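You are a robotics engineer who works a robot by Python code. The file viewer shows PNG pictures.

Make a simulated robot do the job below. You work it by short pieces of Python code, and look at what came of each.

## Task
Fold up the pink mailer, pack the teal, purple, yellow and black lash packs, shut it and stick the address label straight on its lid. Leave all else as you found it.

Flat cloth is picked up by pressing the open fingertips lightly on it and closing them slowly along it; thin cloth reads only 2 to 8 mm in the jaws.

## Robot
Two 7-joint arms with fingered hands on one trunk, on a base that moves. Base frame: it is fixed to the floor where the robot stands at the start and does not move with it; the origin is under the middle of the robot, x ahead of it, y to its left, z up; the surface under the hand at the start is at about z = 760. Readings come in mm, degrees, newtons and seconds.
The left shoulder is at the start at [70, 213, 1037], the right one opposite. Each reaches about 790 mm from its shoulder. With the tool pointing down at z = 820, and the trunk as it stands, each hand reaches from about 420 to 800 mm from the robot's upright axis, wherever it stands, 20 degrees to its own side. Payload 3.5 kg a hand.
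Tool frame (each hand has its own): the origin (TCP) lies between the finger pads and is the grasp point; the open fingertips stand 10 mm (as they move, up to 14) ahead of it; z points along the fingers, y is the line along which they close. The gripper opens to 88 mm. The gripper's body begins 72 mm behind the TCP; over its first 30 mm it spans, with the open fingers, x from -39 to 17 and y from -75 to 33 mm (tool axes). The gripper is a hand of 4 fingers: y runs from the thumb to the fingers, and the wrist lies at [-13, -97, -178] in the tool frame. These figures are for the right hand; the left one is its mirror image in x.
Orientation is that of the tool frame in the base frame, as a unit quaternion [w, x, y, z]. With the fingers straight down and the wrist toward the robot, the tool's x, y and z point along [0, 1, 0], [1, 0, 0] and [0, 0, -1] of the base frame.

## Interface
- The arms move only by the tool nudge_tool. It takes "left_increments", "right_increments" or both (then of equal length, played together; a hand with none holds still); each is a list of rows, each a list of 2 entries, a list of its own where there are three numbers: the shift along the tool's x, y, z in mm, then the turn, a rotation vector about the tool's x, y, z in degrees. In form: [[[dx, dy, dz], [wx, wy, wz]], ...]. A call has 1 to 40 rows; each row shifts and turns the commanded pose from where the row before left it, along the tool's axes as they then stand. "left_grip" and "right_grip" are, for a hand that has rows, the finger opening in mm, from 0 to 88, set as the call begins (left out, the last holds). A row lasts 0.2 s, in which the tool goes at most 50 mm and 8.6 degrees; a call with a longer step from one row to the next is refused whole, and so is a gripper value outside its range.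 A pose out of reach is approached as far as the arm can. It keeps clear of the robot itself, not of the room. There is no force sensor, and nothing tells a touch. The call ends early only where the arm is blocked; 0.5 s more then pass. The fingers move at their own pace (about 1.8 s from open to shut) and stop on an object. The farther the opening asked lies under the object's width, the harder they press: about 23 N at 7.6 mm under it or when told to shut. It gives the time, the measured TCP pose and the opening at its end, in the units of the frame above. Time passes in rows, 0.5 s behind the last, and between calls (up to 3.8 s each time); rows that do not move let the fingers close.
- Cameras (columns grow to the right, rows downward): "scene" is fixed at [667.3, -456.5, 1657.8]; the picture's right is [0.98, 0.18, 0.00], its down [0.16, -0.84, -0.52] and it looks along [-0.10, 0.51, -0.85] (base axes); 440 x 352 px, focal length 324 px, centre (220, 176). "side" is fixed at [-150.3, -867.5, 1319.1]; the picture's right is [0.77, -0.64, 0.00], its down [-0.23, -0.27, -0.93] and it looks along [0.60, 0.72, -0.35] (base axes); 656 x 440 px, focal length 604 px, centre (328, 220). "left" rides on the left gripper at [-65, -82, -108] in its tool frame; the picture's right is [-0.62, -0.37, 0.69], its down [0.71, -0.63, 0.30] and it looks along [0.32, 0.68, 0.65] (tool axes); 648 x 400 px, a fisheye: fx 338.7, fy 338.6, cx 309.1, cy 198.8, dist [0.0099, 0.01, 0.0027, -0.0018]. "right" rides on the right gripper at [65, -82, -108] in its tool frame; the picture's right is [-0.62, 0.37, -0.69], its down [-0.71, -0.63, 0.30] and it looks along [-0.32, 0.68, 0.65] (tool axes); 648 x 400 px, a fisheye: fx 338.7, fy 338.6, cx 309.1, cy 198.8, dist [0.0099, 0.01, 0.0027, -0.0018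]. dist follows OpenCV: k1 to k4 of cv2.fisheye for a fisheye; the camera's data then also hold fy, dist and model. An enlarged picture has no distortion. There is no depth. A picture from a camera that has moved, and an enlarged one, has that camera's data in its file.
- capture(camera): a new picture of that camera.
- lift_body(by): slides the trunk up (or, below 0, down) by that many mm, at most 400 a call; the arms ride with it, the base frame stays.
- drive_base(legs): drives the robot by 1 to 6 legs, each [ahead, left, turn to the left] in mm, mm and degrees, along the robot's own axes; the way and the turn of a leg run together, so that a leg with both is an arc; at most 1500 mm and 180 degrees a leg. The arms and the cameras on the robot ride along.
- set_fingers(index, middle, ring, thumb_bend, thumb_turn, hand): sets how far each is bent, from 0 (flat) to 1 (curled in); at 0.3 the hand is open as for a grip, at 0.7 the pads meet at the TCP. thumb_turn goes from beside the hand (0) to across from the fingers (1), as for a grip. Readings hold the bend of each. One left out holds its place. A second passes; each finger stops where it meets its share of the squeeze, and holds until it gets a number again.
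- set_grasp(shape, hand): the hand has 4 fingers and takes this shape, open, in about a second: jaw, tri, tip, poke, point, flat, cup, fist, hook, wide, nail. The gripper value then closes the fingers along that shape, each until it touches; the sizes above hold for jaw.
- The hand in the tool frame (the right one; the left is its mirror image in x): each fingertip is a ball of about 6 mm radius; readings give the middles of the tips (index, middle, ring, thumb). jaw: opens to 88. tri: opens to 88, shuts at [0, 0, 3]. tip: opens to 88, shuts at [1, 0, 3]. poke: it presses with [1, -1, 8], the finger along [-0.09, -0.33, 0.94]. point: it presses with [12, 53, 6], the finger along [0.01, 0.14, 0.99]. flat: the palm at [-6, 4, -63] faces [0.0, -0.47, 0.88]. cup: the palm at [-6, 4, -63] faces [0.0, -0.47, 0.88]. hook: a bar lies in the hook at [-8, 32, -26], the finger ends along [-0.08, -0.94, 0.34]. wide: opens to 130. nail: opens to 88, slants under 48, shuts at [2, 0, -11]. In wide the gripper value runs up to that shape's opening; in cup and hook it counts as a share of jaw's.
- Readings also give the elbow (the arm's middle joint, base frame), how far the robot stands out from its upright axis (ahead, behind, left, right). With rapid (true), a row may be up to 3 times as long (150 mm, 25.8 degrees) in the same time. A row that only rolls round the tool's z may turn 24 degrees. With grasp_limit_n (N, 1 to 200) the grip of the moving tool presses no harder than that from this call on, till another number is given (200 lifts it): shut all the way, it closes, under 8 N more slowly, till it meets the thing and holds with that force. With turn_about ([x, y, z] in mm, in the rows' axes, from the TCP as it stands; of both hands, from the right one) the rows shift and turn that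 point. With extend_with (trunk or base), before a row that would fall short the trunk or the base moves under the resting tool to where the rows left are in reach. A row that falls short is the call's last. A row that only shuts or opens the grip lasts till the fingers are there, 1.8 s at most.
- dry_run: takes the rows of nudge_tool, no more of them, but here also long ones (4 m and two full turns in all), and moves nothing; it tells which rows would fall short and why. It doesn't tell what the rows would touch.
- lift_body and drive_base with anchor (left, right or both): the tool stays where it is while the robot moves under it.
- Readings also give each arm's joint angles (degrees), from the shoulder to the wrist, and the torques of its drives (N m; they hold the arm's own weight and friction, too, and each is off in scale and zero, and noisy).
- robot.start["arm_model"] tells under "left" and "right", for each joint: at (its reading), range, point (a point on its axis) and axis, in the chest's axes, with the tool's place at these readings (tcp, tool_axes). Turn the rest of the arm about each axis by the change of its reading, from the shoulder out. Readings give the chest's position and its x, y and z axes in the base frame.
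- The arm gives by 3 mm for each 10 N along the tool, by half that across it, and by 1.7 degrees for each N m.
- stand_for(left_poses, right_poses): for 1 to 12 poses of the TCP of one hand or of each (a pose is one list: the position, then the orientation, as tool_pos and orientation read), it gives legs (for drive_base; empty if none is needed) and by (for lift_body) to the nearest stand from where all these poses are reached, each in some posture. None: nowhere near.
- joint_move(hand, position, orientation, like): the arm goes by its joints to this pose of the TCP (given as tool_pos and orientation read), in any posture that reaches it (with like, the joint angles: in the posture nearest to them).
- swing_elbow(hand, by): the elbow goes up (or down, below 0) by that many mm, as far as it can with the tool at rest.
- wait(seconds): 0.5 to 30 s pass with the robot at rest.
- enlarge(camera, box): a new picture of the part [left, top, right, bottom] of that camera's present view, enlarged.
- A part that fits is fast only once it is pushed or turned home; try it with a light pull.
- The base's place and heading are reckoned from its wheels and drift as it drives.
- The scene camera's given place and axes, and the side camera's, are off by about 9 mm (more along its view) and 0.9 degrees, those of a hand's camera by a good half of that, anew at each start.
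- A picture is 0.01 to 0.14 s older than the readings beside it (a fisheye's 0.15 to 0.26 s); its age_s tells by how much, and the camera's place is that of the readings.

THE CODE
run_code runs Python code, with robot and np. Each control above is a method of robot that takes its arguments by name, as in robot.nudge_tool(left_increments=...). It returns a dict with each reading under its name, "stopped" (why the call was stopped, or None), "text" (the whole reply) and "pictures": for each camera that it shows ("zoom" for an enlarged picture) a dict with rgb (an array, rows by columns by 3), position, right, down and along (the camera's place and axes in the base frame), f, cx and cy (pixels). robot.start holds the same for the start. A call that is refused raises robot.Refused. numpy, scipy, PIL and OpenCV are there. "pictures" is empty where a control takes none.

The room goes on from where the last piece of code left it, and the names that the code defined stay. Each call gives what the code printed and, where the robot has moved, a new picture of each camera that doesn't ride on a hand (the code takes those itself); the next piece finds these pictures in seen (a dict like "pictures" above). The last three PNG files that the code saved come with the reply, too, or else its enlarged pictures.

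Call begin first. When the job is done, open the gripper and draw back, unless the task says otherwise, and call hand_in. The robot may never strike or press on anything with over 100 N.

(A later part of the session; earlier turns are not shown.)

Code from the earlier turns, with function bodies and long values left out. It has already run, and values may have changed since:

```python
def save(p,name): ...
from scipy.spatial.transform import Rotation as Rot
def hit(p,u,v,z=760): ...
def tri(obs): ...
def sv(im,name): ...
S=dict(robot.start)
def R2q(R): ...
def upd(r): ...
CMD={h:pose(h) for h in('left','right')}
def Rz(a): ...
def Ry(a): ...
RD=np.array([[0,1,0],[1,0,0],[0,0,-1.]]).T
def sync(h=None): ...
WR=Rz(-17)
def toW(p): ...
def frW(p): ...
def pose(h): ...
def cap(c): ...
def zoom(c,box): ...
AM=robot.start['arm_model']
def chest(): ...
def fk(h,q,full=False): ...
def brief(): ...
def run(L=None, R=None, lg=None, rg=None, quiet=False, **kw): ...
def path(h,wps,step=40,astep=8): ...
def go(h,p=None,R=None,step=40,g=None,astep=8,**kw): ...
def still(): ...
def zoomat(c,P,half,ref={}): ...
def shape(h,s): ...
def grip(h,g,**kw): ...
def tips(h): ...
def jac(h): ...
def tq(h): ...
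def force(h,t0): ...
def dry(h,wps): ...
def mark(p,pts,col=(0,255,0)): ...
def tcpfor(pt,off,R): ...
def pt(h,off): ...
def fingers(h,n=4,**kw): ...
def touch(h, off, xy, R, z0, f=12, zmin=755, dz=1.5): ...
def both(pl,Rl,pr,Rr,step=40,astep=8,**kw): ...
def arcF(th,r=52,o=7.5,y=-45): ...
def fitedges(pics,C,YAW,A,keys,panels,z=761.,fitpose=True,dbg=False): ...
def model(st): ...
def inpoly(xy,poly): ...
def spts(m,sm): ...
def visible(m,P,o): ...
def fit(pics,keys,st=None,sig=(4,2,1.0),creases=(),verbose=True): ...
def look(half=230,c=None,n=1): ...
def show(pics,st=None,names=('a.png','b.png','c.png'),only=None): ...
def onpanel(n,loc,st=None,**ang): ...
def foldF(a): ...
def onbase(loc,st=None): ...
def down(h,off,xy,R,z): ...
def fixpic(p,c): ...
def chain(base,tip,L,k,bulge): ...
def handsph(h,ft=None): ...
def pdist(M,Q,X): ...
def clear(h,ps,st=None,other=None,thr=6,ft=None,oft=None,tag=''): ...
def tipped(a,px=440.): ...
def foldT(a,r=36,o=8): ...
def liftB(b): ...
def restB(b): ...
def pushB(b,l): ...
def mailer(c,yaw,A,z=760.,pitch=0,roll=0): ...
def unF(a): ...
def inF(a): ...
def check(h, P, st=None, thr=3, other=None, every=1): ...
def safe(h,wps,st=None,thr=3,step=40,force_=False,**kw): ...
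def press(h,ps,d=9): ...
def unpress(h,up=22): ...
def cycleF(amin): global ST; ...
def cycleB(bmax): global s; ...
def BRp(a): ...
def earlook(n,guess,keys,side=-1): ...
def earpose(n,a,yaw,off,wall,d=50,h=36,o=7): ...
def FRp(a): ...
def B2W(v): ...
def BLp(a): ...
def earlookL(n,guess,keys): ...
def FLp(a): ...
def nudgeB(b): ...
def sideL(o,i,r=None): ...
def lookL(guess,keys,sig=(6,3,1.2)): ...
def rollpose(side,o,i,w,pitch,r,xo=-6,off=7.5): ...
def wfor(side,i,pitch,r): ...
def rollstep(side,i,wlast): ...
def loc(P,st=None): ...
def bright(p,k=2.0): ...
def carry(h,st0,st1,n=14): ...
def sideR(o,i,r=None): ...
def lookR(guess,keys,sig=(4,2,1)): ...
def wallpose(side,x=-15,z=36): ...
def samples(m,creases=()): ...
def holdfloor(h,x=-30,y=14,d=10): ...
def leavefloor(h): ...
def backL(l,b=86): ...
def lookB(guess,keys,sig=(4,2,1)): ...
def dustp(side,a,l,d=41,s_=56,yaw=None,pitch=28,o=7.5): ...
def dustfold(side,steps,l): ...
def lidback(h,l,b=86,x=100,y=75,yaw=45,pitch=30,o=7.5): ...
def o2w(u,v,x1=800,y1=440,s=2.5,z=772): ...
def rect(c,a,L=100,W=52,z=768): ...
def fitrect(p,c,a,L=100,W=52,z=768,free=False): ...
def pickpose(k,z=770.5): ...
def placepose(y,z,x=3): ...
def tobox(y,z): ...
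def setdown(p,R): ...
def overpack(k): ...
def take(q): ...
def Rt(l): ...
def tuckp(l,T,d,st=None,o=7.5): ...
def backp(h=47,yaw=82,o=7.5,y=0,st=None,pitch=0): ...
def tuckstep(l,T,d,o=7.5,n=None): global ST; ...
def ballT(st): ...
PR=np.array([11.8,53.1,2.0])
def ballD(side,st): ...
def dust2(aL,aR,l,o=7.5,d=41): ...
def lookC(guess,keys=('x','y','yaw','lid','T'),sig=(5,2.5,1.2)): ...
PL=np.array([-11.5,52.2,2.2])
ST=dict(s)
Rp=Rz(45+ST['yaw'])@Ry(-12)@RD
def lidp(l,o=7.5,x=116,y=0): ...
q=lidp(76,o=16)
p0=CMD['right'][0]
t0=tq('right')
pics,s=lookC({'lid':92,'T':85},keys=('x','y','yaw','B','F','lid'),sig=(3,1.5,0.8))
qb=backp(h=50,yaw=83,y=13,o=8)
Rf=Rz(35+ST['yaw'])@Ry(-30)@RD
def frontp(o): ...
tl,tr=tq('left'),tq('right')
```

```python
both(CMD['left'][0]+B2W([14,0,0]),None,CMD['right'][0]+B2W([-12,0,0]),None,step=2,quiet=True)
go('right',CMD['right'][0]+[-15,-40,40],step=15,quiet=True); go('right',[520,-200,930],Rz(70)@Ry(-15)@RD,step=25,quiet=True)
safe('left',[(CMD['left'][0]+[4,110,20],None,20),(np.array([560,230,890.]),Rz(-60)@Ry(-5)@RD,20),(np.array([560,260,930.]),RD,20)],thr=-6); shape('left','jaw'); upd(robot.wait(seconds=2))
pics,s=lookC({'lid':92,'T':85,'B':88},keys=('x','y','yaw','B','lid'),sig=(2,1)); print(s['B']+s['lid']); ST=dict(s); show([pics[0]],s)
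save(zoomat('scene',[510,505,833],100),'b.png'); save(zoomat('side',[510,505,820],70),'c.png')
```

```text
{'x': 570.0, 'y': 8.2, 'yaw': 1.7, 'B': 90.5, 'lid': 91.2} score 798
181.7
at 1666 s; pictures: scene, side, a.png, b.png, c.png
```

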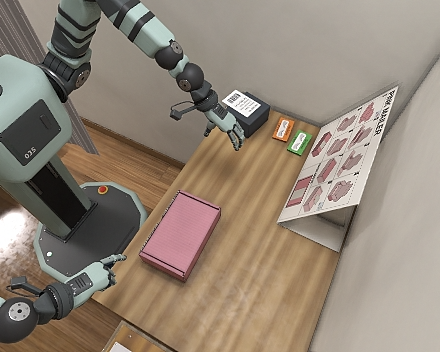

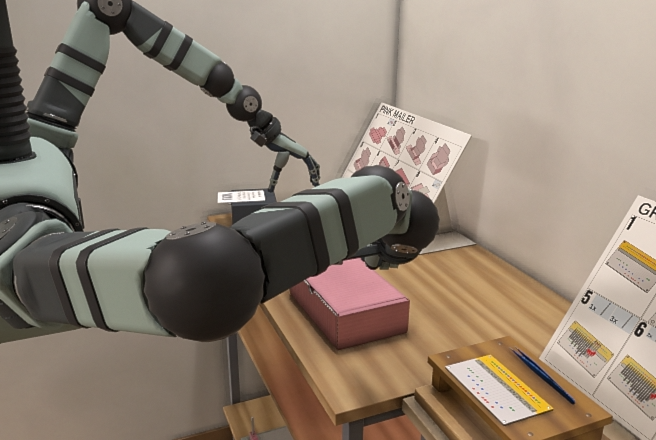

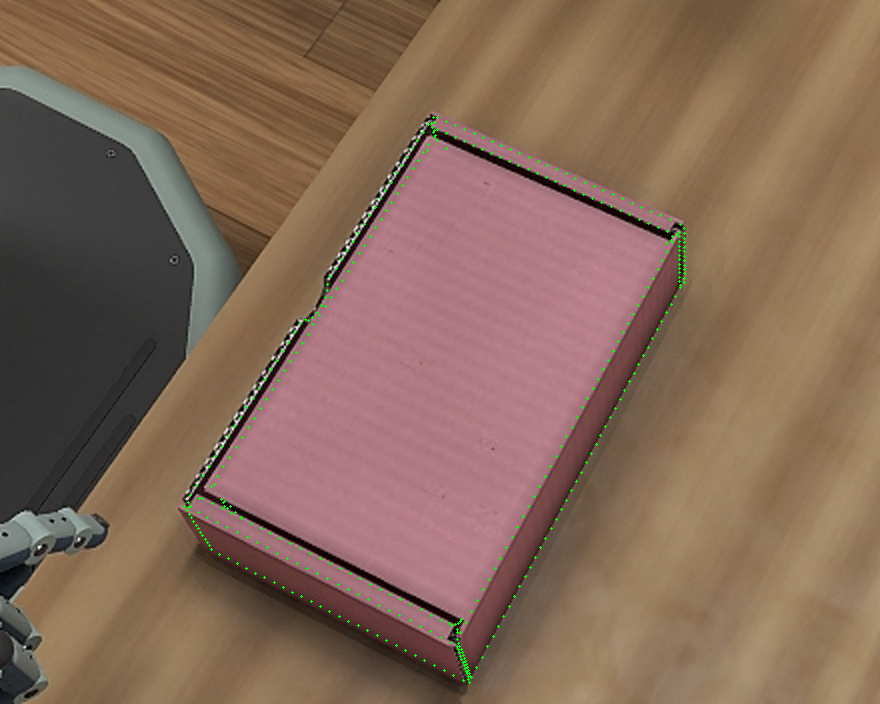

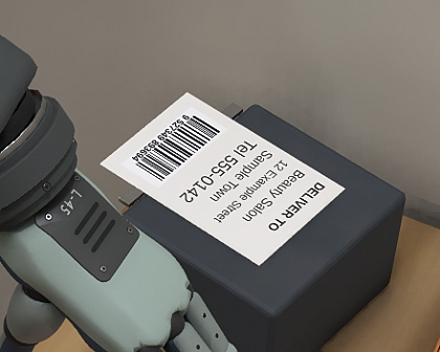

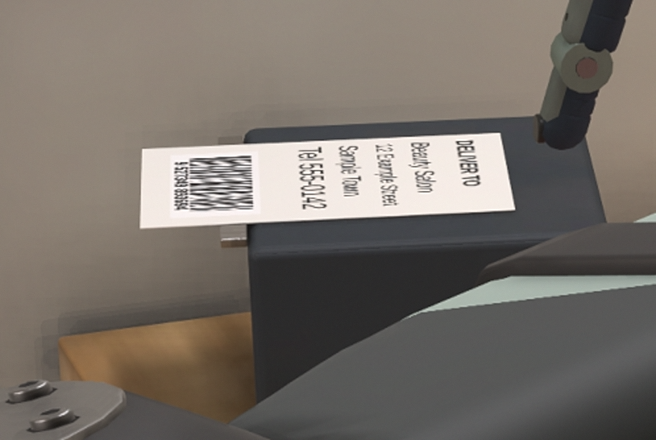

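```python
ps=cap('scene'); pd=cap('side')
for uv in[(100,133),(140,157),(183,183)]: print('floor/wall',hit(ps,*uv,z=0))
print('table corner',hit(pd,207,214,758.5),hit(ps,226,105,758.5))
go('left',[440,400,930],Rz(20)@Ry(-25)@RD,step=25,quiet=True); still(); brief()
p1=zoomat('scene',[510,505,833],90); p2=zoomat('side',[510,505,825],60); p3=cap('left')
save(p1,'a.png'); save(zoom('scene',[60,60,260,220]),'b.png'); save(p3,'c.png')
for yw in(-14,0,15):
    R=Rz(yw)@Ry(-90)@RD; p=np.array([462,518,833.5]); dry('left',[(p-R[:,2]*50+[0,0,20],R),(p,R)])
```

```text
floor/wall [-506.6  593.6   -0. ]
floor/wall [-162.9  558.     0. ]
floor/wall [172.7 522.1   0. ]
table corner [442.9 613.2 758.5] [435.2 538.1 758.5]
left p [440.6 400.5 929.8] err [ 0.6  0.5 -0.2] aerr [ 0.1 -0.1  0.2] w 85.2 q [170.5, 14.9, -39.0, 142.2, -19.7, 36.4, -26.9]
right p [ 520.4 -198.6  930.8] err [0.4 1.4 0.8] aerr [0.2 0.1 0.3] w 20.6 q [121.1, 61.4, 65.1, 98.5, 37.6, -37.6, -101.2]
left hand would fall short: row 1, 2 (row 1: joint 1, 5 at its end (1 is at the shoulder); short by 79.0 mm and 37.0 degrees; another posture of the arm reaches the last pose; with extend_with the robot looks for a place from which the rows are in reach)
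left fingertips at the last pose, as now bent (base frame): [[553.0, 379.0, 883.0], [561.0, 390.0, 884.0], [566.0, 404.0, 885.0], [555.0, 383.0, 784.0]]
left hand would fall short: row 1, 2 (row 1: joint 1, 5 at its end (1 is at the shoulder); short by 80.0 mm and 38.0 degrees; another posture of the arm reaches the last pose; with extend_with the robot looks for a place from which the rows are in reach)
left fingertips at the last pose, as now bent (base frame): [[555.0, 379.0, 883.0], [560.0, 392.0, 884.0], [561.0, 406.0, 885.0], [555.0, 384.0, 784.0]]
left hand would fall short: row 1, 2 (row 1: joint 1, 5 at its end (1 is at the shoulder); short by 80.0 mm and 40.0 degrees; another posture of the arm reaches the last pose; with extend_with the robot looks for a place from which the rows are in reach)
left fingertips at the last pose, as now bent (base frame): [[556.0, 379.0, 883.0], [557.0, 393.0, 884.0], [555.0, 407.0, 885.0], [555.0, 384.0, 784.0]]
at 1669 s; pictures: scene, side, a.png, b.png, c.png
```

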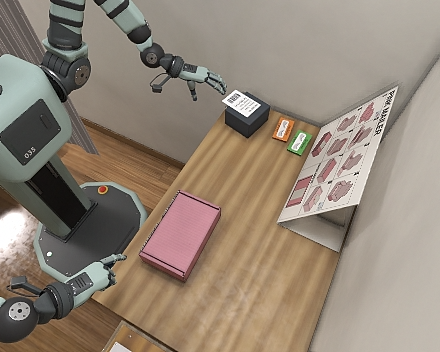

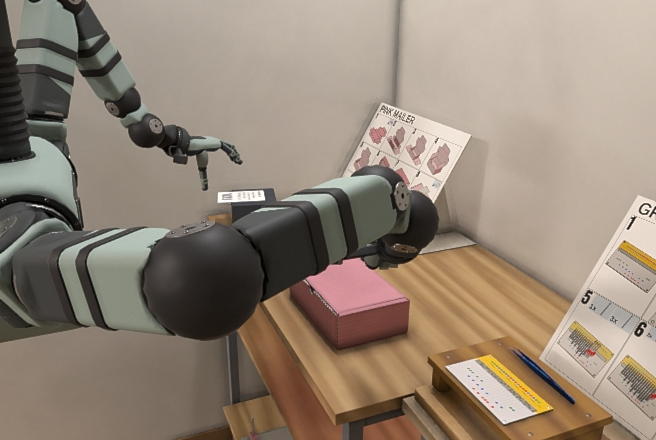

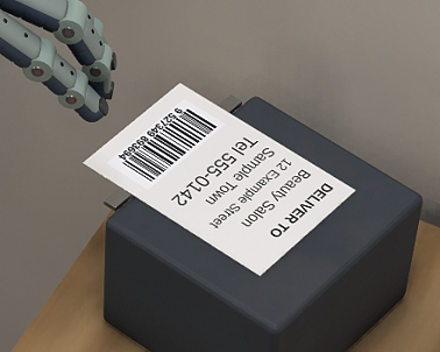

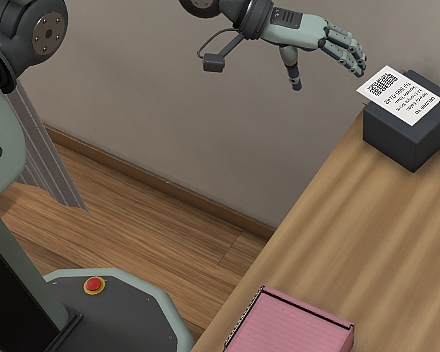

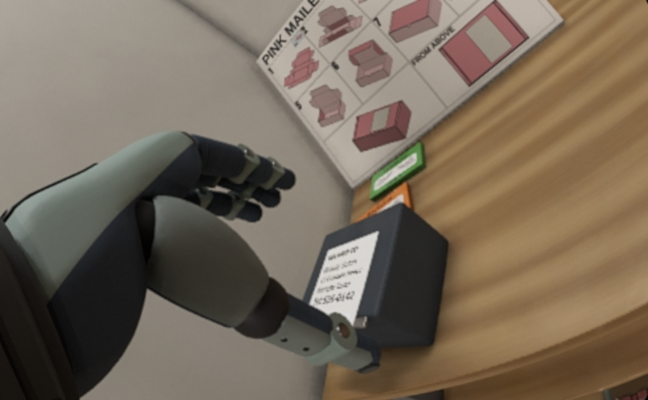

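```python
pz=zoom('scene',[60,60,260,220])
for uv in[(60,143),(150,186),(262,238)]: print('floor line',hit(pz,*uv,z=0))
for uv in[(364,107),(280,225)]: print('table front',hit(pz,*uv,z=758.5))
pz2=zoom('scene',[200,80,330,184]); save(pz2,'a.png')
c1=[(82,162),(181,83),(356,190),(260,276)]
pL=zoom('side',[195,175,285,235]); save(pL,'b.png')
print([hit(p1,*c,z=833.5).round(1).tolist() for c in c1])
print(robot.start['arm_model']['left']); print(S['trunk travel left (down, up)'],S['stands out'],S['left_elbow'],toW(S['left_elbow']))
```

```text
floor line [-625.5  608.1    0. ]
floor line [-286.7  602.9    0. ]
floor line [ 96.7 601.2   0. ]
table front [441.9 520.6 758.5]
table front [440.9 243.8 758.5]
[[445.6, 482.1, 833.5], [464.5, 555.7, 833.5], [574.6, 529.2, 833.5], [556.8, 455.3, 833.5]]
{'at': [165.88, -5.39, -35.14, 121.21, -30.61, -12.75, -12.85], 'range': [[-66.0, 170.0], [-23.0, 147.0], [-147.0, 147.0], [2.0, 144.0], [-84.0, 84.0], [-115.0, 115.0], [-172.0, 172.0]], 'point': [[67.2, 145.0, 0.4], [67.2, 212.5, 0.4], [88.4, 204.2, 86.0], [161.4, 201.3, 281.3], [304.7, 327.0, 164.7], [359.8, 330.6, 118.0], [393.1, 330.6, 74.2]], 'axis': [[0.0, -1.0, -0.0004], [-0.9704, -0.0001, 0.2413], [-0.2403, 0.0942, -0.9661], [-0.5401, 0.814, 0.2137], [0.6234, 0.2164, 0.7513], [0.177, -0.9751, 0.134], [-0.6052, -0.0005, 0.7961]], 'slides': [False, False, False, False, False, False, False], 'tcp': [457.4, 318.1, -59.4], 'tool_axes': [[0.0, 1.0, 0.0006], [1.0, 0.0, 0.0043], [0.0043, 0.0006, -1.0]]}
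[-598.0, 242.0] [546.0, 265.0, 445.0, 532.0] [195.3, 273.8, 1310.1] [ 151.7  308.6 1310.1]
at 1669 s; pictures: a.png, b.png
```

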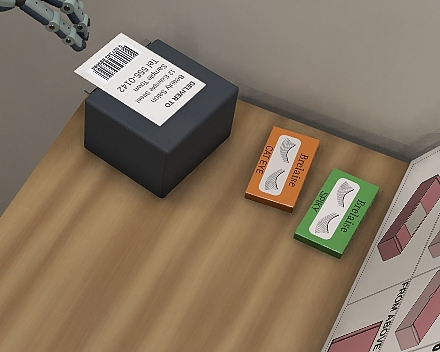

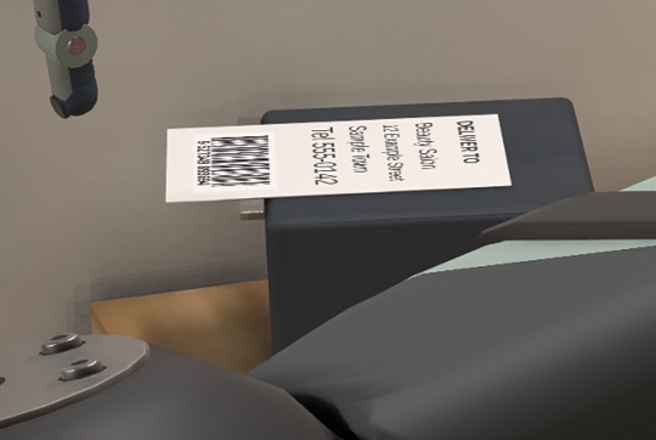

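```python
cs=[(165,202),(167,128),(498,114),(511,186)]
LC=[]
for a,b in zip(c1,cs):
    X,e=tri([(p1,*a),(pL,*b)]); LC.append(X); print(X,e)
LC=np.array(LC)
print(tri([(p1,104,203),(pL,240,211)]))
```

```text
[445.4 482.4 833.2] [0.09659128865743498, 0.08958711794974204]
[463.8 556.5 833.2] [0.59651633125632, 0.5952185706752955]
[574.3 529.4 833.4] [0.23190265689169523, 0.22867689277740716]
[556.3 456.  832.9] [0.29901189009760293, 0.29682782805617747]
(array([466.8, 464.2, 832.6]), [1.0675237370930404, 1.066904828774464])
at 1669 s; pictures: none, as the robot has not moved
```

```python
from scipy.optimize import least_squares
def iks(h,p,R,C,Rc=np.eye(3),n=24,seed=0):
    lim=np.array(AM[h]['range']); rng=np.random.default_rng(seed); pc=Rc.T@(np.array(p)-C); Rl=Rc.T@R; out=[]
    def res(q):
        P,Rt_=fk(h,q); return np.r_[(P-pc)/5,np.degrees(Rot.from_matrix(Rl.T@Rt_).as_rotvec())]
    for i in range(n):
        r=least_squares(res,rng.uniform(lim[:,0],lim[:,1]),bounds=(lim[:,0],lim[:,1]),max_nfev=60)
        if r.cost<0.05:
            q=r.x; pts_=fk(h,q,True)[2]@Rc.T+C; out.append((np.minimum(q-lim[:,0],lim[:,1]-q).min(),q.round(),pts_[3].round()))
    return sorted(out,key=lambda x:-x[0])
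LN=np.array([454.6,519.4,833.2]); LA=-13.6
def Rpin(yaw,pitch=90,flip=False): return Rz(yaw)@Ry(-pitch)@RD@(Rz(180) if flip else np.eye(3))
for flip in(False,True):
  for C in([16,0,1030],[-100,0,1030],[-100,0,880],[-100,60,780]):
    C=np.array(C,float)
    for nm,p,R in(('pick',LN+[6,-1,0],Rpin(5,90,flip)),('lay',np.array([520,8,852.]),Rpin(20,75,flip))):
        o=iks('left',p,R,C,n=12); print(flip,C,nm,len(o),[(round(a),b.tolist(),c.tolist()) for a,b,c in o[:2]])
```

```text
False [  16.    0. 1030.] pick 6 [(2, [168.0, 123.0, -26.0, 74.0, -78.0, -24.0, -98.0], [74.0, 455.0, 859.0]), (1, [-8.0, 60.0, 146.0, 72.0, -83.0, -21.0, -96.0], [85.0, 459.0, 865.0])]
False [  16.    0. 1030.] lay 0 []
False [-100.    0. 1030.] pick 7 [(3, [30.0, 46.0, 115.0, 34.0, -81.0, -16.0, -81.0], [91.0, 408.0, 845.0]), (3, [31.0, 46.0, 115.0, 34.0, -81.0, -15.0, -81.0], [91.0, 408.0, 845.0])]
False [-100.    0. 1030.] lay 5 [(4, [89.0, -8.0, 40.0, 75.0, -13.0, 111.0, -59.0], [257.0, 155.0, 1005.0]), (4, [86.0, -5.0, 54.0, 75.0, 20.0, 111.0, -37.0], [257.0, 164.0, 992.0])]
False [-100.    0.  880.] pick 5 [(16, [39.0, 76.0, 111.0, 80.0, -68.0, 0.0, -97.0], [36.0, 493.0, 811.0]), (15, [41.0, 76.0, 107.0, 80.0, -69.0, 1.0, -97.0], [37.0, 493.0, 814.0])]
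False [-100.    0.  880.] lay 4 [(6, [103.0, 4.0, 63.0, 91.0, 7.0, 109.0, -62.0], [259.0, 208.0, 934.0]), (6, [102.0, 4.0, 65.0, 91.0, 11.0, 109.0, -59.0], [259.0, 209.0, 930.0])]
False [-100.   60.  780.] pick 5 [(27, [57.0, 85.0, 105.0, 102.0, -57.0, 13.0, -108.0], [18.0, 564.0, 757.0]), (24, [84.0, 85.0, 75.0, 102.0, -60.0, 14.0, -107.0], [22.0, 564.0, 768.0])]
False [-100.   60.  780.] lay 5 [(11, [109.0, -4.0, 66.0, 80.0, -24.0, 104.0, -98.0], [247.0, 224.0, 866.0]), (0, [109.0, -16.0, 48.0, 62.0, -84.0, 109.0, -144.0], [236.0, 170.0, 852.0])]
True [  16.    0. 1030.] pick 5 [(29, [129.0, 117.0, 56.0, 115.0, 43.0, 16.0, 84.0], [5.0, 486.0, 947.0]), (28, [113.0, 113.0, 63.0, 116.0, 34.0, 14.0, 87.0], [4.0, 494.0, 982.0])]
True [  16.    0. 1030.] lay 2 [(9, [121.0, -13.0, 62.0, 97.0, 75.0, 4.0, -143.0], [331.0, 121.0, 1164.0]), (0, [136.0, -23.0, 46.0, 101.0, 52.0, -7.0, -134.0], [281.0, 78.0, 1206.0])]
True [-100.    0. 1030.] pick 6 [(48, [102.0, 87.0, 64.0, 96.0, 24.0, 12.0, 98.0], [11.0, 506.0, 1027.0]), (14, [38.0, 86.0, 133.0, 96.0, 28.0, 13.0, 95.0], [8.0, 506.0, 1011.0])]
True [-100.    0. 1030.] lay 7 [(12, [55.0, -6.0, 129.0, 76.0, -14.0, 103.0, 51.0], [217.0, 159.0, 880.0]), (11, [62.0, -10.0, 115.0, 65.0, -65.0, 104.0, 12.0], [225.0, 134.0, 907.0])]
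True [-100.    0.  880.] pick 4 [(25, [99.0, 85.0, 102.0, 94.0, 59.0, 10.0, 100.0], [19.0, 504.0, 895.0]), (25, [145.0, 84.0, 51.0, 95.0, 54.0, 7.0, 103.0], [13.0, 503.0, 914.0])]
True [-100.    0.  880.] lay 5 [(0, [139.0, -23.0, 36.0, 65.0, 52.0, -33.0, -164.0], [160.0, 83.0, 1065.0]), (0, [139.0, -23.0, 36.0, 65.0, 51.0, -34.0, -163.0], [159.0, 82.0, 1064.0])]
True [-100.   60.  780.] pick 7 [(9, [161.0, 69.0, 44.0, 97.0, 62.0, 1.0, 119.0], [27.0, 541.0, 891.0]), (6, [122.0, 74.0, 96.0, 94.0, 78.0, 10.0, 113.0], [59.0, 548.0, 842.0])]
True [-100.   60.  780.] lay 0 []
at 1669 s; pictures: none, as the robot has not moved
```

```python
for nm,p,R,Cs in(('pick',LN+[6,-1,0],Rpin(10,90,True),([-60,0,1030],[-60,-40,1030],[-30,-30,1030])),('lay',np.array([520,8,856.]),Rpin(25,72,True),([-30,-120,1030],[-60,-120,1030],[-60,-200,1030],[-30,-200,1030],[-60,-280,1030]))):
    for C in Cs:
        C=np.array(C,float); o=[x for x in iks('left',p,R,C,n=24) if x[1][6]>0]; print(C,nm,len(o))
        for a,b,c in sorted(o,key=lambda x:-x[2][2])[::max(1,len(o)//4)]: print('      ',round(a),b.tolist(),c.tolist())
for C in([-30,-120,1030],[-60,-120,1030],[-60,-200,1030],[-30,-200,1030]):
    R=Rz(60)@Ry(-5)@RD; o=iks('right',tcpfor([621,9,832],PR,R),R,np.array(C,float),n=8); print(C,'pin',len(o),[(round(a),b.tolist()) for a,b,c in o[:1]])
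```

```text
[ -60.    0. 1030.] pick 12
       22 [129.0, 27.0, -43.0, 104.0, -45.0, 26.0, 150.0] [219.0, 362.0, 1175.0]
       3 [167.0, 72.0, -20.0, 107.0, 6.0, 17.0, 114.0] [52.0, 496.0, 1106.0]
       18 [33.0, 95.0, 129.0, 106.0, 22.0, 18.0, 103.0] [21.0, 508.0, 1043.0]
       38 [108.0, 94.0, 60.0, 106.0, 27.0, 20.0, 100.0] [14.0, 509.0, 1018.0]
[ -60.  -40. 1030.] pick 8
       18 [124.0, 29.0, -48.0, 96.0, -51.0, 23.0, 154.0] [223.0, 333.0, 1156.0]
       6 [18.0, 97.0, 141.0, 99.0, 17.0, 11.0, 103.0] [23.0, 468.0, 1055.0]
       45 [79.0, 94.0, 87.0, 99.0, 24.0, 12.0, 98.0] [14.0, 469.0, 1028.0]
       29 [141.0, 99.0, 34.0, 98.0, 32.0, 14.0, 92.0] [8.0, 467.0, 994.0]
[ -30.  -30. 1030.] pick 8
       3 [167.0, 63.0, -35.0, 107.0, -10.0, 12.0, 118.0] [86.0, 452.0, 1144.0]
       14 [17.0, 105.0, 133.0, 107.0, 8.0, 12.0, 107.0] [40.0, 473.0, 1089.0]
       39 [124.0, 104.0, 52.0, 105.0, 33.0, 16.0, 91.0] [7.0, 475.0, 989.0]
       25 [145.0, 110.0, 40.0, 105.0, 42.0, 19.0, 86.0] [7.0, 466.0, 950.0]
[ -30. -120. 1030.] lay 0
[ -60. -120. 1030.] lay 4
       0 [50.0, 12.0, 130.0, 99.0, -29.0, 115.0, 39.0] [245.0, 134.0, 858.0]
       0 [50.0, 12.0, 130.0, 99.0, -28.0, 115.0, 39.0] [244.0, 133.0, 857.0]
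       0 [50.0, 12.0, 131.0, 99.0, -27.0, 115.0, 40.0] [243.0, 132.0, 856.0]
       1 [49.0, 11.0, 133.0, 99.0, -23.0, 114.0, 42.0] [241.0, 129.0, 852.0]
[ -60. -200. 1030.] lay 4
       0 [48.0, 23.0, 133.0, 104.0, -42.0, 115.0, 22.0] [229.0, 106.0, 857.0]
       1 [46.0, 22.0, 136.0, 104.0, -38.0, 114.0, 25.0] [225.0, 103.0, 851.0]
       2 [42.0, 19.0, 143.0, 105.0, -25.0, 113.0, 31.0] [217.0, 91.0, 836.0]
       1 [41.0, 18.0, 146.0, 106.0, -21.0, 112.0, 33.0] [215.0, 86.0, 832.0]
[ -30. -200. 1030.] lay 0
[ -60. -280. 1030.] lay 10
       0 [103.0, 42.0, 79.0, 100.0, 82.0, 25.0, 172.0] [241.0, 107.0, 1082.0]
       0 [102.0, 42.0, 82.0, 100.0, 84.0, 26.0, 172.0] [242.0, 108.0, 1076.0]
       0 [101.0, 42.0, 82.0, 99.0, 84.0, 26.0, 171.0] [242.0, 108.0, 1075.0]
       0 [101.0, 42.0, 83.0, 99.0, 84.0, 26.0, 171.0] [242.0, 108.0, 1074.0]
       0 [101.0, 42.0, 83.0, 99.0, 84.0, 26.0, 171.0] [242.0, 108.0, 1073.0]
[-30, -120, 1030] pin 4 [(19, [107.0, -4.0, 41.0, 51.0, 7.0, -31.0, -57.0])]
[-60, -120, 1030] pin 2 [(13, [99.0, -10.0, 39.0, 29.0, 6.0, -42.0, -58.0])]
[-60, -200, 1030] pin 0 []
[-30, -200, 1030] pin 5 [(2, [97.0, -21.0, 41.0, 22.0, 13.0, -41.0, -57.0])]
at 1669 s; pictures: none, as the robot has not moved
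```

```python
def best(h,p,R,C,hd=0,n=14,cond=None):
    o=iks(h,p,R,np.array(C,float),Rz(hd),n=n)
    if cond: o=[x for x in o if cond(x)]
    return [(round(a),b.astype(int).tolist(),c.astype(int).tolist()) for a,b,c in o[:1]]
for z in(880,800,720):
    for C in([-60,0,z],[-140,0,z],[-60,-60,z]):
        print('pick',C,best('left',LN+[6,-1,0],Rpin(0,90),C,cond=lambda x:x[2][1]<535))
    for C in([-60,-120,z],[-120,-120,z],[-60,-200,z],[-120,-200,z]):
        print('  lay',C,best('left',np.array([520,8,852.]),Rpin(15,75),C))
for C in([-60,-120,800],[-60,-200,800],[-120,-120,800],[-120,-200,800]):
    R=Rz(45)@Ry(-25)@RD; print('pin',C,best('right',tcpfor([621,9,832],PR,R),R,C,n=8))
```

```text
pick [-60, 0, 880] [(11, [11, 81, 136, 85, -70, -6, -94], [41, 500, 818])]
pick [-140, 0, 880] [(25, [40, 67, 120, 67, -59, -11, -93], [26, 475, 785])]
pick [-60, -60, 880] [(10, [33, 79, 112, 65, -74, -8, -77], [62, 437, 816])]
  lay [-60, -120, 880] []
  lay [-120, -120, 880] [(15, [110, 21, 57, 103, 38, 100, -25], [219, 177, 965])]
  lay [-60, -200, 880] []
  lay [-120, -200, 880] [(5, [122, 4, -2, 102, -79, 100, -84], [211, 34, 1013])]
pick [-60, 0, 800] [(26, [135, 95, 24, 94, -58, -2, -94], [17, 508, 773])]
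pick [-140, 0, 800] [(31, [57, 76, 108, 76, -53, -4, -91], [14, 492, 755])]
pick [-60, -60, 800] [(21, [30, 89, 125, 76, -63, -6, -79], [37, 447, 783])]
  lay [-60, -120, 800] [(13, [129, 25, 43, 120, -18, 102, -71], [233, 199, 960])]
  lay [-120, -120, 800] [(23, [123, 22, 42, 105, -29, 92, -80], [192, 187, 938])]
  lay [-60, -200, 800] [(20, [144, 20, 13, 124, -41, 95, -68], [193, 108, 1011])]
  lay [-120, -200, 800] [(28, [130, 26, 23, 107, -56, 85, -92], [171, 133, 953])]
pick [-60, 0, 720] [(42, [97, 96, 77, 98, -42, 0, -92], [4, 509, 714])]
pick [-140, 0, 720] [(43, [80, 80, 95, 80, -41, -1, -90], [4, 499, 710])]
pick [-60, -60, 720] [(39, [86, 94, 86, 82, -45, -8, -82], [17, 449, 718])]
  lay [-60, -120, 720] [(20, [107, 36, 95, 117, 36, 95, -64], [250, 243, 799])]
  lay [-120, -120, 720] [(30, [118, 31, 65, 103, -25, 85, -98], [187, 222, 837])]
  lay [-60, -200, 720] [(20, [118, 46, 88, 120, 64, 86, -31], [208, 203, 826])]
  lay [-120, -200, 720] [(37, [110, 44, 70, 106, -47, 73, -123], [168, 197, 792])]
pin [-60, -120, 800] [(31, [118, 8, 74, 61, 30, -11, -62], [273, -349, 932])]
pin [-60, -200, 800] [(15, [115, -8, 76, 43, 33, -13, -63], [271, -343, 917])]
pin [-120, -120, 800] [(15, [113, -8, 57, 26, 19, -33, -57], [219, -268, 898])]
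pin [-120, -200, 800] []
at 1669 s; pictures: none, as the robot has not moved
```

```python
go('left',[400,330,930],Rz(10)@Ry(-25)@RD,step=25,quiet=True)
C,Rc=chest(); hd=np.degrees(np.arctan2(Rc[1,0],Rc[0,0])); print(C,hd)
def driveto(x,y,**kw):
    C,Rc=chest(); d=Rc.T@np.array([x-C[0],y-C[1],0]); r=upd(robot.drive_base(legs=[[float(d[0]),float(d[1]),0]],**kw)); print(r['stopped']); still(); sync(); print('chest',chest()[0])
driveto(-80,-50,anchor='both'); brief()
r=upd(robot.lift_body(by=-140,anchor='both')); print(r['stopped']); sync(); brief(); print(chest()[0],toW(S['left_elbow']),toW(S['right_elbow']))
```

```text
[  15.1    1.  1035.9] 0.003849289306647919
None
chest [ -79.8  -47.9 1035.6]
left p [435.7 392.2 929.6] err [0. 0. 0.] aerr [0. 0. 0.] w 85.2 q [156.4, 15.4, -34.4, 120.0, -19.5, 27.7, -16.9]
right p [ 520.1 -197.4  931. ] err [0. 0. 0.] aerr [0. 0. 0.] w 20.6 q [113.6, 40.3, 64.8, 73.0, 30.2, -43.9, -98.8]
None
left p [436.2 390.9 931.7] err [0. 0. 0.] aerr [0. 0. 0.] w 85.2 q [170.1, 3.6, -38.8, 111.7, -19.5, 3.1, -7.5]
right p [ 519.6 -198.3  931.3] err [0. 0. 0.] aerr [0. 0. 0.] w 20.6 q [127.7, 30.9, 62.0, 57.3, 39.0, -60.2, -95.9]
[-80.1 -49.4 895.7] [  57.4  199.7 1178.8] [ 202.2 -392.1 1048.2]
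at 1676 s; pictures: scene, side
```

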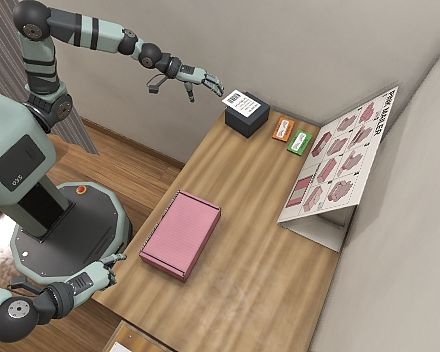

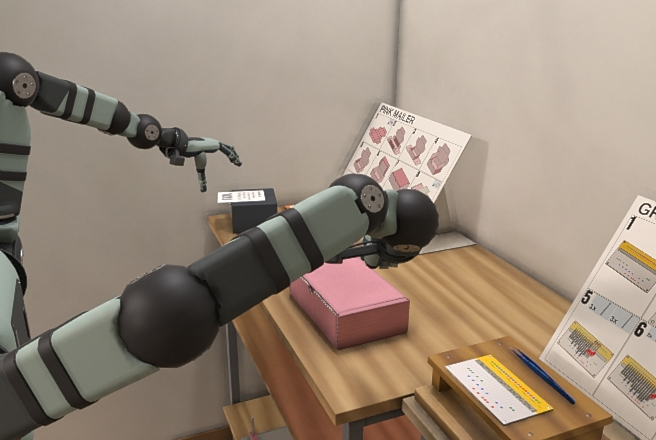

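```python
r=upd(robot.swing_elbow(hand='left',by=-170)); sync(); print(r['stopped'],toW(S['left_elbow']),S['left_joint angles'])
Rk=Rpin(-3,90)
dry('left',[(np.array([400,400,930.]),Rpin(0,55))])
go('left',[400,400,930],Rpin(0,55),step=20,astep=6); print(toW(S['left_elbow']))
sync(); r=upd(robot.lift_body(by=-150,anchor='both')); print(r['stopped']); sync(); brief(); print(chest()[0],toW(S['left_elbow']),toW(S['right_elbow']))
dry('left',[(np.array([400,440,880.]),Rk),(np.array([410,520,833.]),Rk),(np.array([460,518,833.]),Rk)])
```

```text
None [ 234.7  111.2 1049.4] [120.4, -15.5, -103.2, 104.8, -84.0, 25.5, 18.4]
every row is in reach
left fingertips at the last pose, as now bent (base frame): [[487.0, 275.0, 970.0], [492.0, 288.0, 970.0], [495.0, 302.0, 973.0], [433.0, 297.0, 889.0]]
left p [400.6 400.9 931.5] err [0.6 0.9 1.5] aerr [-0.3 -0.2  0.2] w 85.2 q [159.5, 21.6, -62.9, 118.5, -84.4, 27.3, -53.5]
right p [ 520.6 -198.3  930.5] err [-0.3  0.4  0.2] aerr [0. 0. 0.] w 20.6 q [127.5, 30.9, 62.0, 57.2, 39.0, -60.2, -95.9]
[  92.8  296.8 1137.7]
None
left p [399.9 401.4 932.3] err [0. 0. 0.] aerr [0. 0. 0.] w 85.2 q [165.7, 9.9, -67.1, 111.9, -77.3, 22.6, -32.2]
right p [ 521.4 -197.3  930.3] err [0. 0. 0.] aerr [0. 0. 0.] w 20.6 q [132.7, 18.7, 51.7, 35.5, 34.0, -79.5, -89.2]
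[-81.  -46.8 809.3] [  67.8  240.6 1082.8] [ 210.5 -338.2  990.7]
left hand would fall short: row 1, 2 (row 1: joint 1, 5 at its end (1 is at the shoulder); short by 38.0 mm and 20.0 degrees; another posture of the arm reaches the last pose; with extend_with the robot looks for a place from which the rows are in reach)
left fingertips at the last pose, as now bent (base frame): [[552.0, 378.0, 881.0], [558.0, 390.0, 882.0], [560.0, 405.0, 883.0], [553.0, 383.0, 782.0]]
at 1681 s; pictures: scene, side
```

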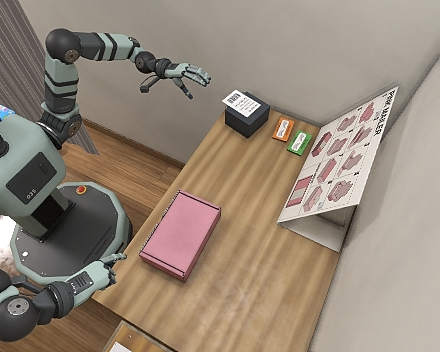

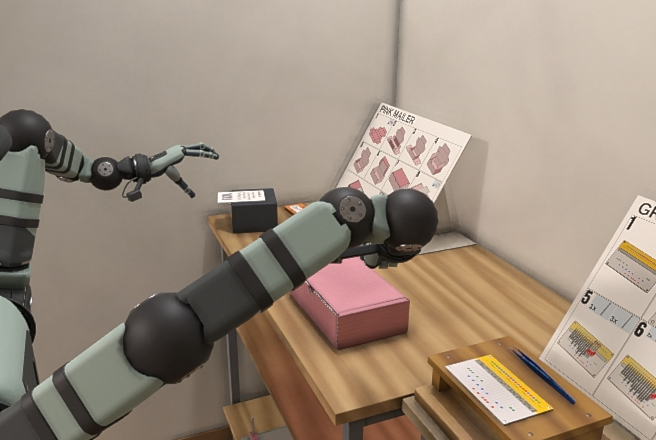

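```python
go('right',[450,-200,880],Rz(45)@Ry(-25)@RD,step=25,quiet=True)
Rm=Rz(-45)@Ry(-35)@RD
dry('left',[(np.array([470,260,930.]),Rz(-20)@Ry(-40)@RD),(np.array([470,150,920.]),Rm)])
run(L=path('left',[(np.array([470,260,930.]),Rz(-20)@Ry(-40)@RD),(np.array([470,150,920.]),Rm)],25,6)); print(toW(S['left_elbow']))
o=iks('left',*pose('left'),chest()[0],n=20)
for a,b,c in sorted(o,key=lambda x:x[2][1]): print(round(a),b.tolist(),c.tolist())
```

```text
every row is in reach
left fingertips at the last pose, as now bent (base frame): [[467.0, -11.0, 945.0], [480.0, -5.0, 945.0], [492.0, 2.0, 948.0], [434.0, 64.0, 889.0]]
left p [469.3 150.  917.4] err [-0.7 -0.  -2.6] aerr [ 0.1  0.1 -0.2] w 85.2 q [159.9, 8.0, -30.5, 88.9, -72.7, -9.3, -19.1]
right p [ 449.8 -199.6  879.7] err [-0.2  0.4 -0.3] aerr [ 0.1  0.1 -0.2] w 20.6 q [129.0, 56.1, 87.3, 101.1, 50.3, -17.2, -69.3]
[ 110.8  219.7 1070.4]
6 [164.0, 16.0, -19.0, 91.0, -59.0, -17.0, -25.0] [91.0, 256.0, 1068.0]
3 [167.0, 31.0, -1.0, 95.0, -35.0, -25.0, -37.0] [69.0, 314.0, 1048.0]
5 [95.0, 52.0, 142.0, 88.0, 74.0, -8.0, -91.0] [181.0, 384.0, 847.0]
5 [95.0, 52.0, 142.0, 88.0, 74.0, -8.0, -91.0] [181.0, 384.0, 846.0]
13 [157.0, 55.0, 41.0, 97.0, 13.0, -28.0, -62.0] [80.0, 395.0, 968.0]
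27 [110.0, 59.0, 114.0, 92.0, 57.0, -17.0, -84.0] [146.0, 404.0, 878.0]
28 [142.0, 60.0, 66.0, 96.0, 30.0, -26.0, -70.0] [100.0, 407.0, 932.0]
11 [-55.0, 118.0, -89.0, 94.0, 44.0, -22.0, -77.0] [121.0, 410.0, 903.0]
at 1686 s; pictures: scene, side
```

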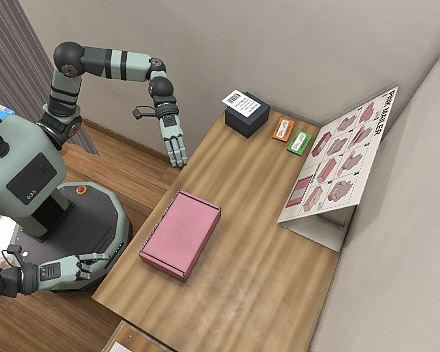

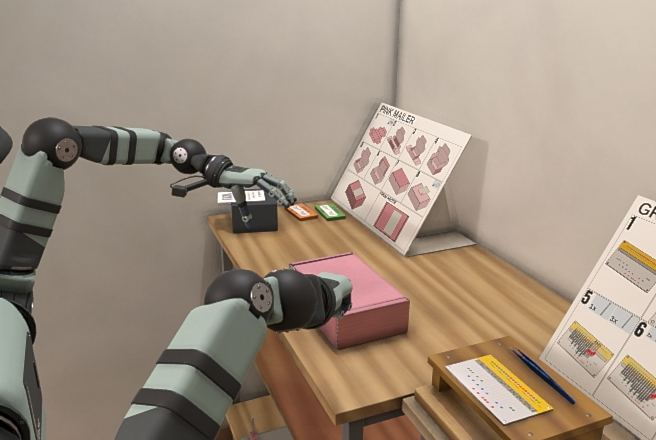

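```python
C,Rc=chest(); q0=np.array(S['left_joint angles']); q1=np.array([130,60,83,95,40,-23,-75.])
for t in np.linspace(0,1,7):
    P,Rt_,pts_,_=fk('left',q0+(q1-q0)*t,True); print((C+Rc@P).round(),(C+Rc@pts_[3]).round())
def jmove(h,p,R,like):
    r=upd(robot.joint_move(hand=h,position=[float(v) for v in frW(p)],orientation=[float(v) for v in R2q(WR@R)],like=[float(v) for v in like])); sync(); print(r['stopped']); brief(); print(toW(S[h+'_elbow']))
go('left',[450,170,960],step=20,quiet=True)
jmove('left',np.array([450,170,960.]),Rm,[135,60,80,95,40,-25,-75])
```

```text
[466. 149. 919.] [ 110.  219. 1071.]
[504. 118. 871.] [ 132.  254. 1049.]
[523.  84. 845.] [ 146.  287. 1025.]
[526.  62. 842.] [153. 318. 998.]
[517.  61. 859.] [151. 349. 970.]
[499.  86. 886.] [140. 378. 943.]
[468. 135. 912.] [121. 405. 915.]
None
left p [449.4 170.4 959.2] err [0. 0. 0.] aerr [0. 0. 0.] w 85.2 q [142.1, 61.5, 76.4, 91.3, 42.7, -29.8, -73.5]
right p [ 449.8 -199.2  879.6] err [0. 0. 0.] aerr [0. 0. 0.] w 20.6 q [128.8, 56.2, 87.3, 101.2, 50.2, -17.1, -69.3]
[ 92.6 406.8 934.5]
at 1690 s; pictures: scene, side
```

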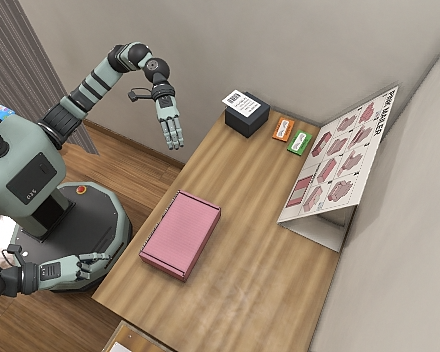

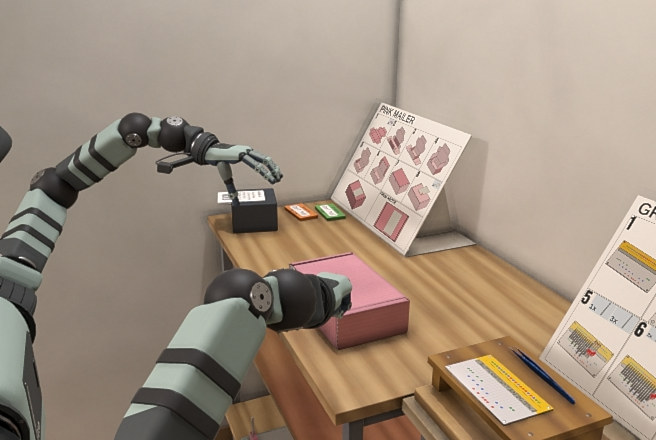

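```python
wps=[(np.array([410,300,920.]),Rpin(-20,60)),(np.array([400,400,870.]),Rk)]
dry('left',wps+[(np.array([410,520,833.]),Rk),(np.array([460,518,833.]),Rk)])
run(L=path('left',wps,25,6)); sync(); r=upd(robot.lift_body(by=-50,anchor='both')); sync(); print(r['stopped'],chest()[0],toW(S['left_elbow'])); brief()
shape('left','tri'); upd(robot.wait(seconds=1)); grip('left',0,grasp_limit_n=12); upd(robot.wait(seconds=2)); print(S['left_fingertips'],S['left_grip_width'],S['left_bend'])
save(zoomat('scene',pose('left')[0]-[40,0,0],90),'a.png'); save(zoomat('side',pose('left')[0]-[40,0,0],70),'b.png')
grip('left',30); upd(robot.wait(seconds=1.5)); print(S['left_fingertips'],S['left_grip_width'])
dry('left',[(np.array([410,520,833.]),Rk),(np.array([460,518,833.]),Rk),(np.array([460,518,870.]),Rk)])
pics,s=lookC({},keys=('x','y','yaw','B','lid'),sig=(2,1))
```

```text
every row is in reach
left fingertips at the last pose, as now bent (base frame): [[552.0, 378.0, 883.0], [558.0, 391.0, 884.0], [560.0, 405.0, 885.0], [553.0, 383.0, 784.0]]
left p [398.7 401.  871.5] err [-1.3  1.   1.5] aerr [ 0.4  0.2 -0.1] w 85.2 q [139.5, 112.9, 40.7, 117.8, -31.8, -1.6, -109.5]
right p [ 448.2 -198.4  879.2] err [-1.6  0.8 -0.4] aerr [0. 0. 0.] w 20.6 q [128.9, 56.0, 87.3, 101.0, 50.3, -17.3, -69.3]
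None [-80.  -48.2 759.6] [-52.6 444.1 680.3]
left p [401.2 400.5 871.9] err [0. 0. 0.] aerr [0. 0. 0.] w 85.2 q [141.2, 111.1, 49.4, 118.4, -22.9, 2.9, -105.5]
right p [ 448.  -198.1  879.4] err [0. 0. 0.] aerr [0. 0. 0.] w 20.6 q [133.8, 51.3, 88.2, 92.7, 54.9, -22.4, -70.1]
[[-7.5, 0.8, 2.7], [7.8, 1.4, 2.2], [21.3, -3.3, -55.4], [0.3, -0.8, 0.7]] 0.0 [0.71, 0.72, 1.0, 0.72, 1.0]
[[-6.4, 20.6, 3.5], [6.4, 20.4, 3.3], [20.7, -6.1, -47.0], [-0.4, -22.0, 2.3]] 28.8
every row is in reach
left fingertips at the last pose, as now bent (base frame): [[550.0, 376.0, 891.0], [555.0, 389.0, 891.0], [513.0, 419.0, 863.0], [553.0, 382.0, 848.0]]
{'x': 569.2, 'y': 8.2, 'yaw': 1.7, 'B': 89.9, 'lid': 90.3} score 866
at 1705 s; pictures: scene, side, a.png, b.png
```

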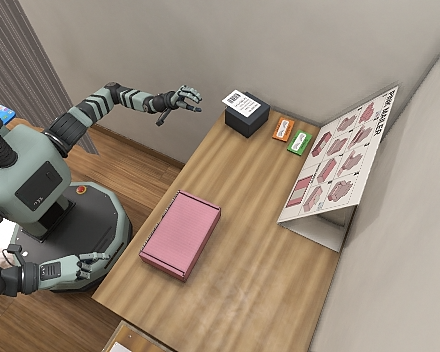

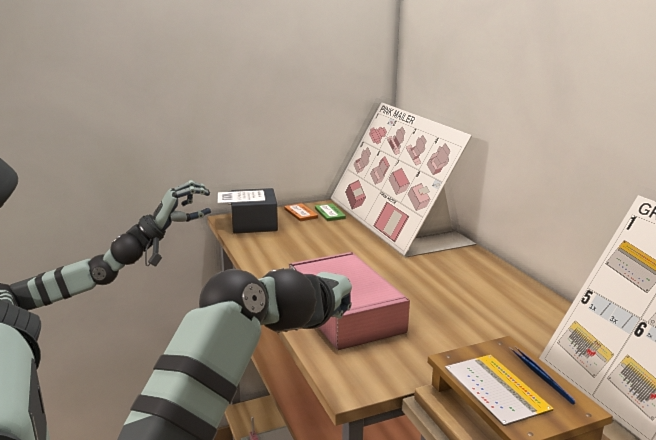

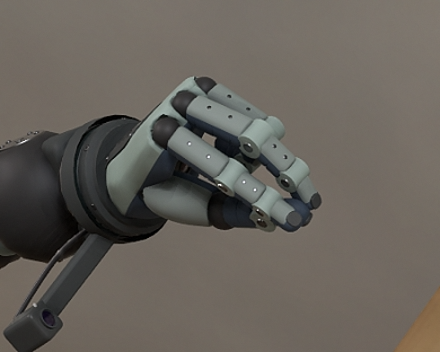

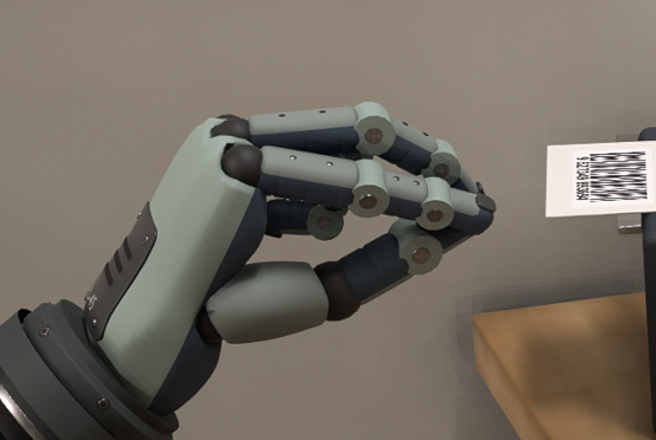

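```python
ST=dict(s)
ax=Rz(LA)@np.array([1,0,0.]); pk=LN+5.5*ax
def goacc(h,p,R,step=10,tol=0.6):
    go(h,p,R,step=step,quiet=True); still()
    for i in range(2):
        e=pose(h)[0]-p
        if np.linalg.norm(e)>tol: go(h,CMD[h][0]-e*0.8,R,quiet=True); still()
    print(h,'at',pose(h)[0],'err',pose(h)[0]-p)
go('left',pk+[-45,-10,5],Rk,step=18,quiet=True); goacc('left',pk+[-26,0,0],Rk); brief(); print(toW(S['left_elbow']))
save(zoomat('scene',pk,80),'a.png'); save(zoomat('side',pk,45),'b.png'); save(cap('left'),'c.png')
```

```text
left at [432.7 518.7 833.7] err [-1.3  0.6  0.5]
left p [432.7 518.7 833.7] err [-2.  -1.  -1.2] aerr [-0.  -0.4  0.4] w 28.8 q [150.4, 101.9, 29.3, 86.1, -37.7, -16.1, -90.7]
right p [ 448.1 -198.1  879.2] err [ 0.1 -0.1 -0.2] aerr [0. 0. 0.] w 20.6 q [133.8, 51.4, 88.2, 92.7, 54.9, -22.4, -70.1]
[-13.7 455.4 702.3]
at 1711 s; pictures: scene, side, a.png, b.png, c.png
```

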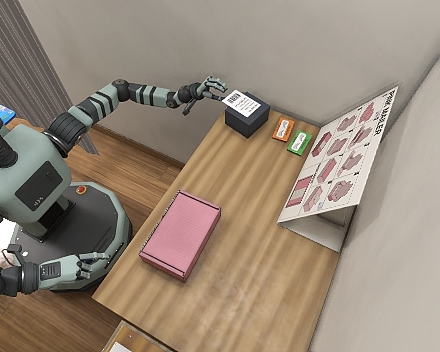

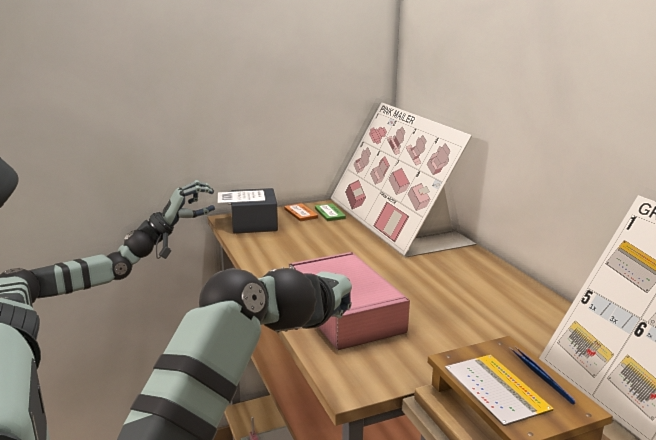

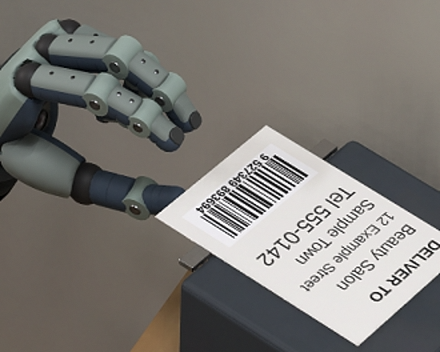

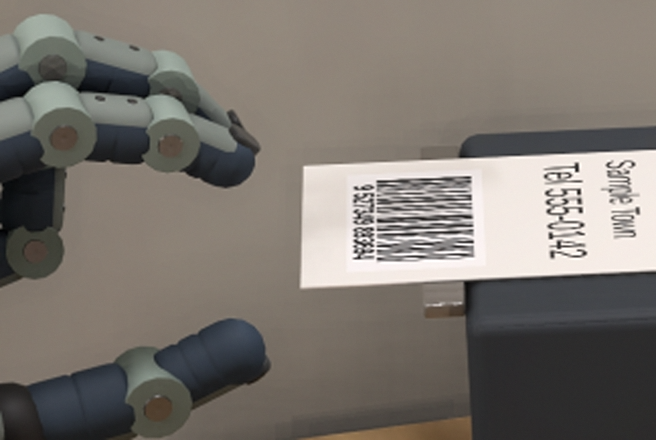

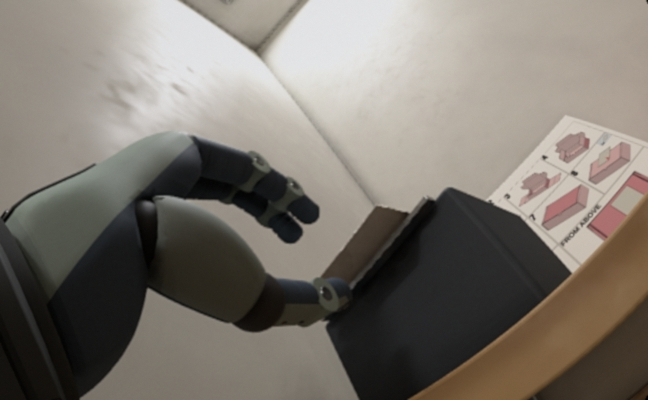

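```python
pk=LN+6.5*ax+[0,0,0.5]
grip('left',22); upd(robot.wait(seconds=1))
goacc('left',pk,Rk,step=5); print(S['left_fingertips'])
T3=(tips('left')+pose('left')[1]@[0,0,2])[[0,1,3]]
pa=zoomat('scene',pk,50); pb=zoomat('side',pk,35)
sv(mark(pa,np.vstack([T3,LC])),'a.png'); sv(mark(pb,np.vstack([T3,LC])),'b.png'); save(bright(zoomat('left',pk,35),1.8),'c.png')
```

```text
left at [460.4 516.9 832.9] err [-0.5 -1.  -0.8]
[[-6.9, 16.6, 4.1], [7.3, 16.4, 3.2], [20.1, -6.8, -45.3], [-0.1, -17.8, 2.6]]
at 1718 s; pictures: scene, side, a.png, b.png, c.png
```

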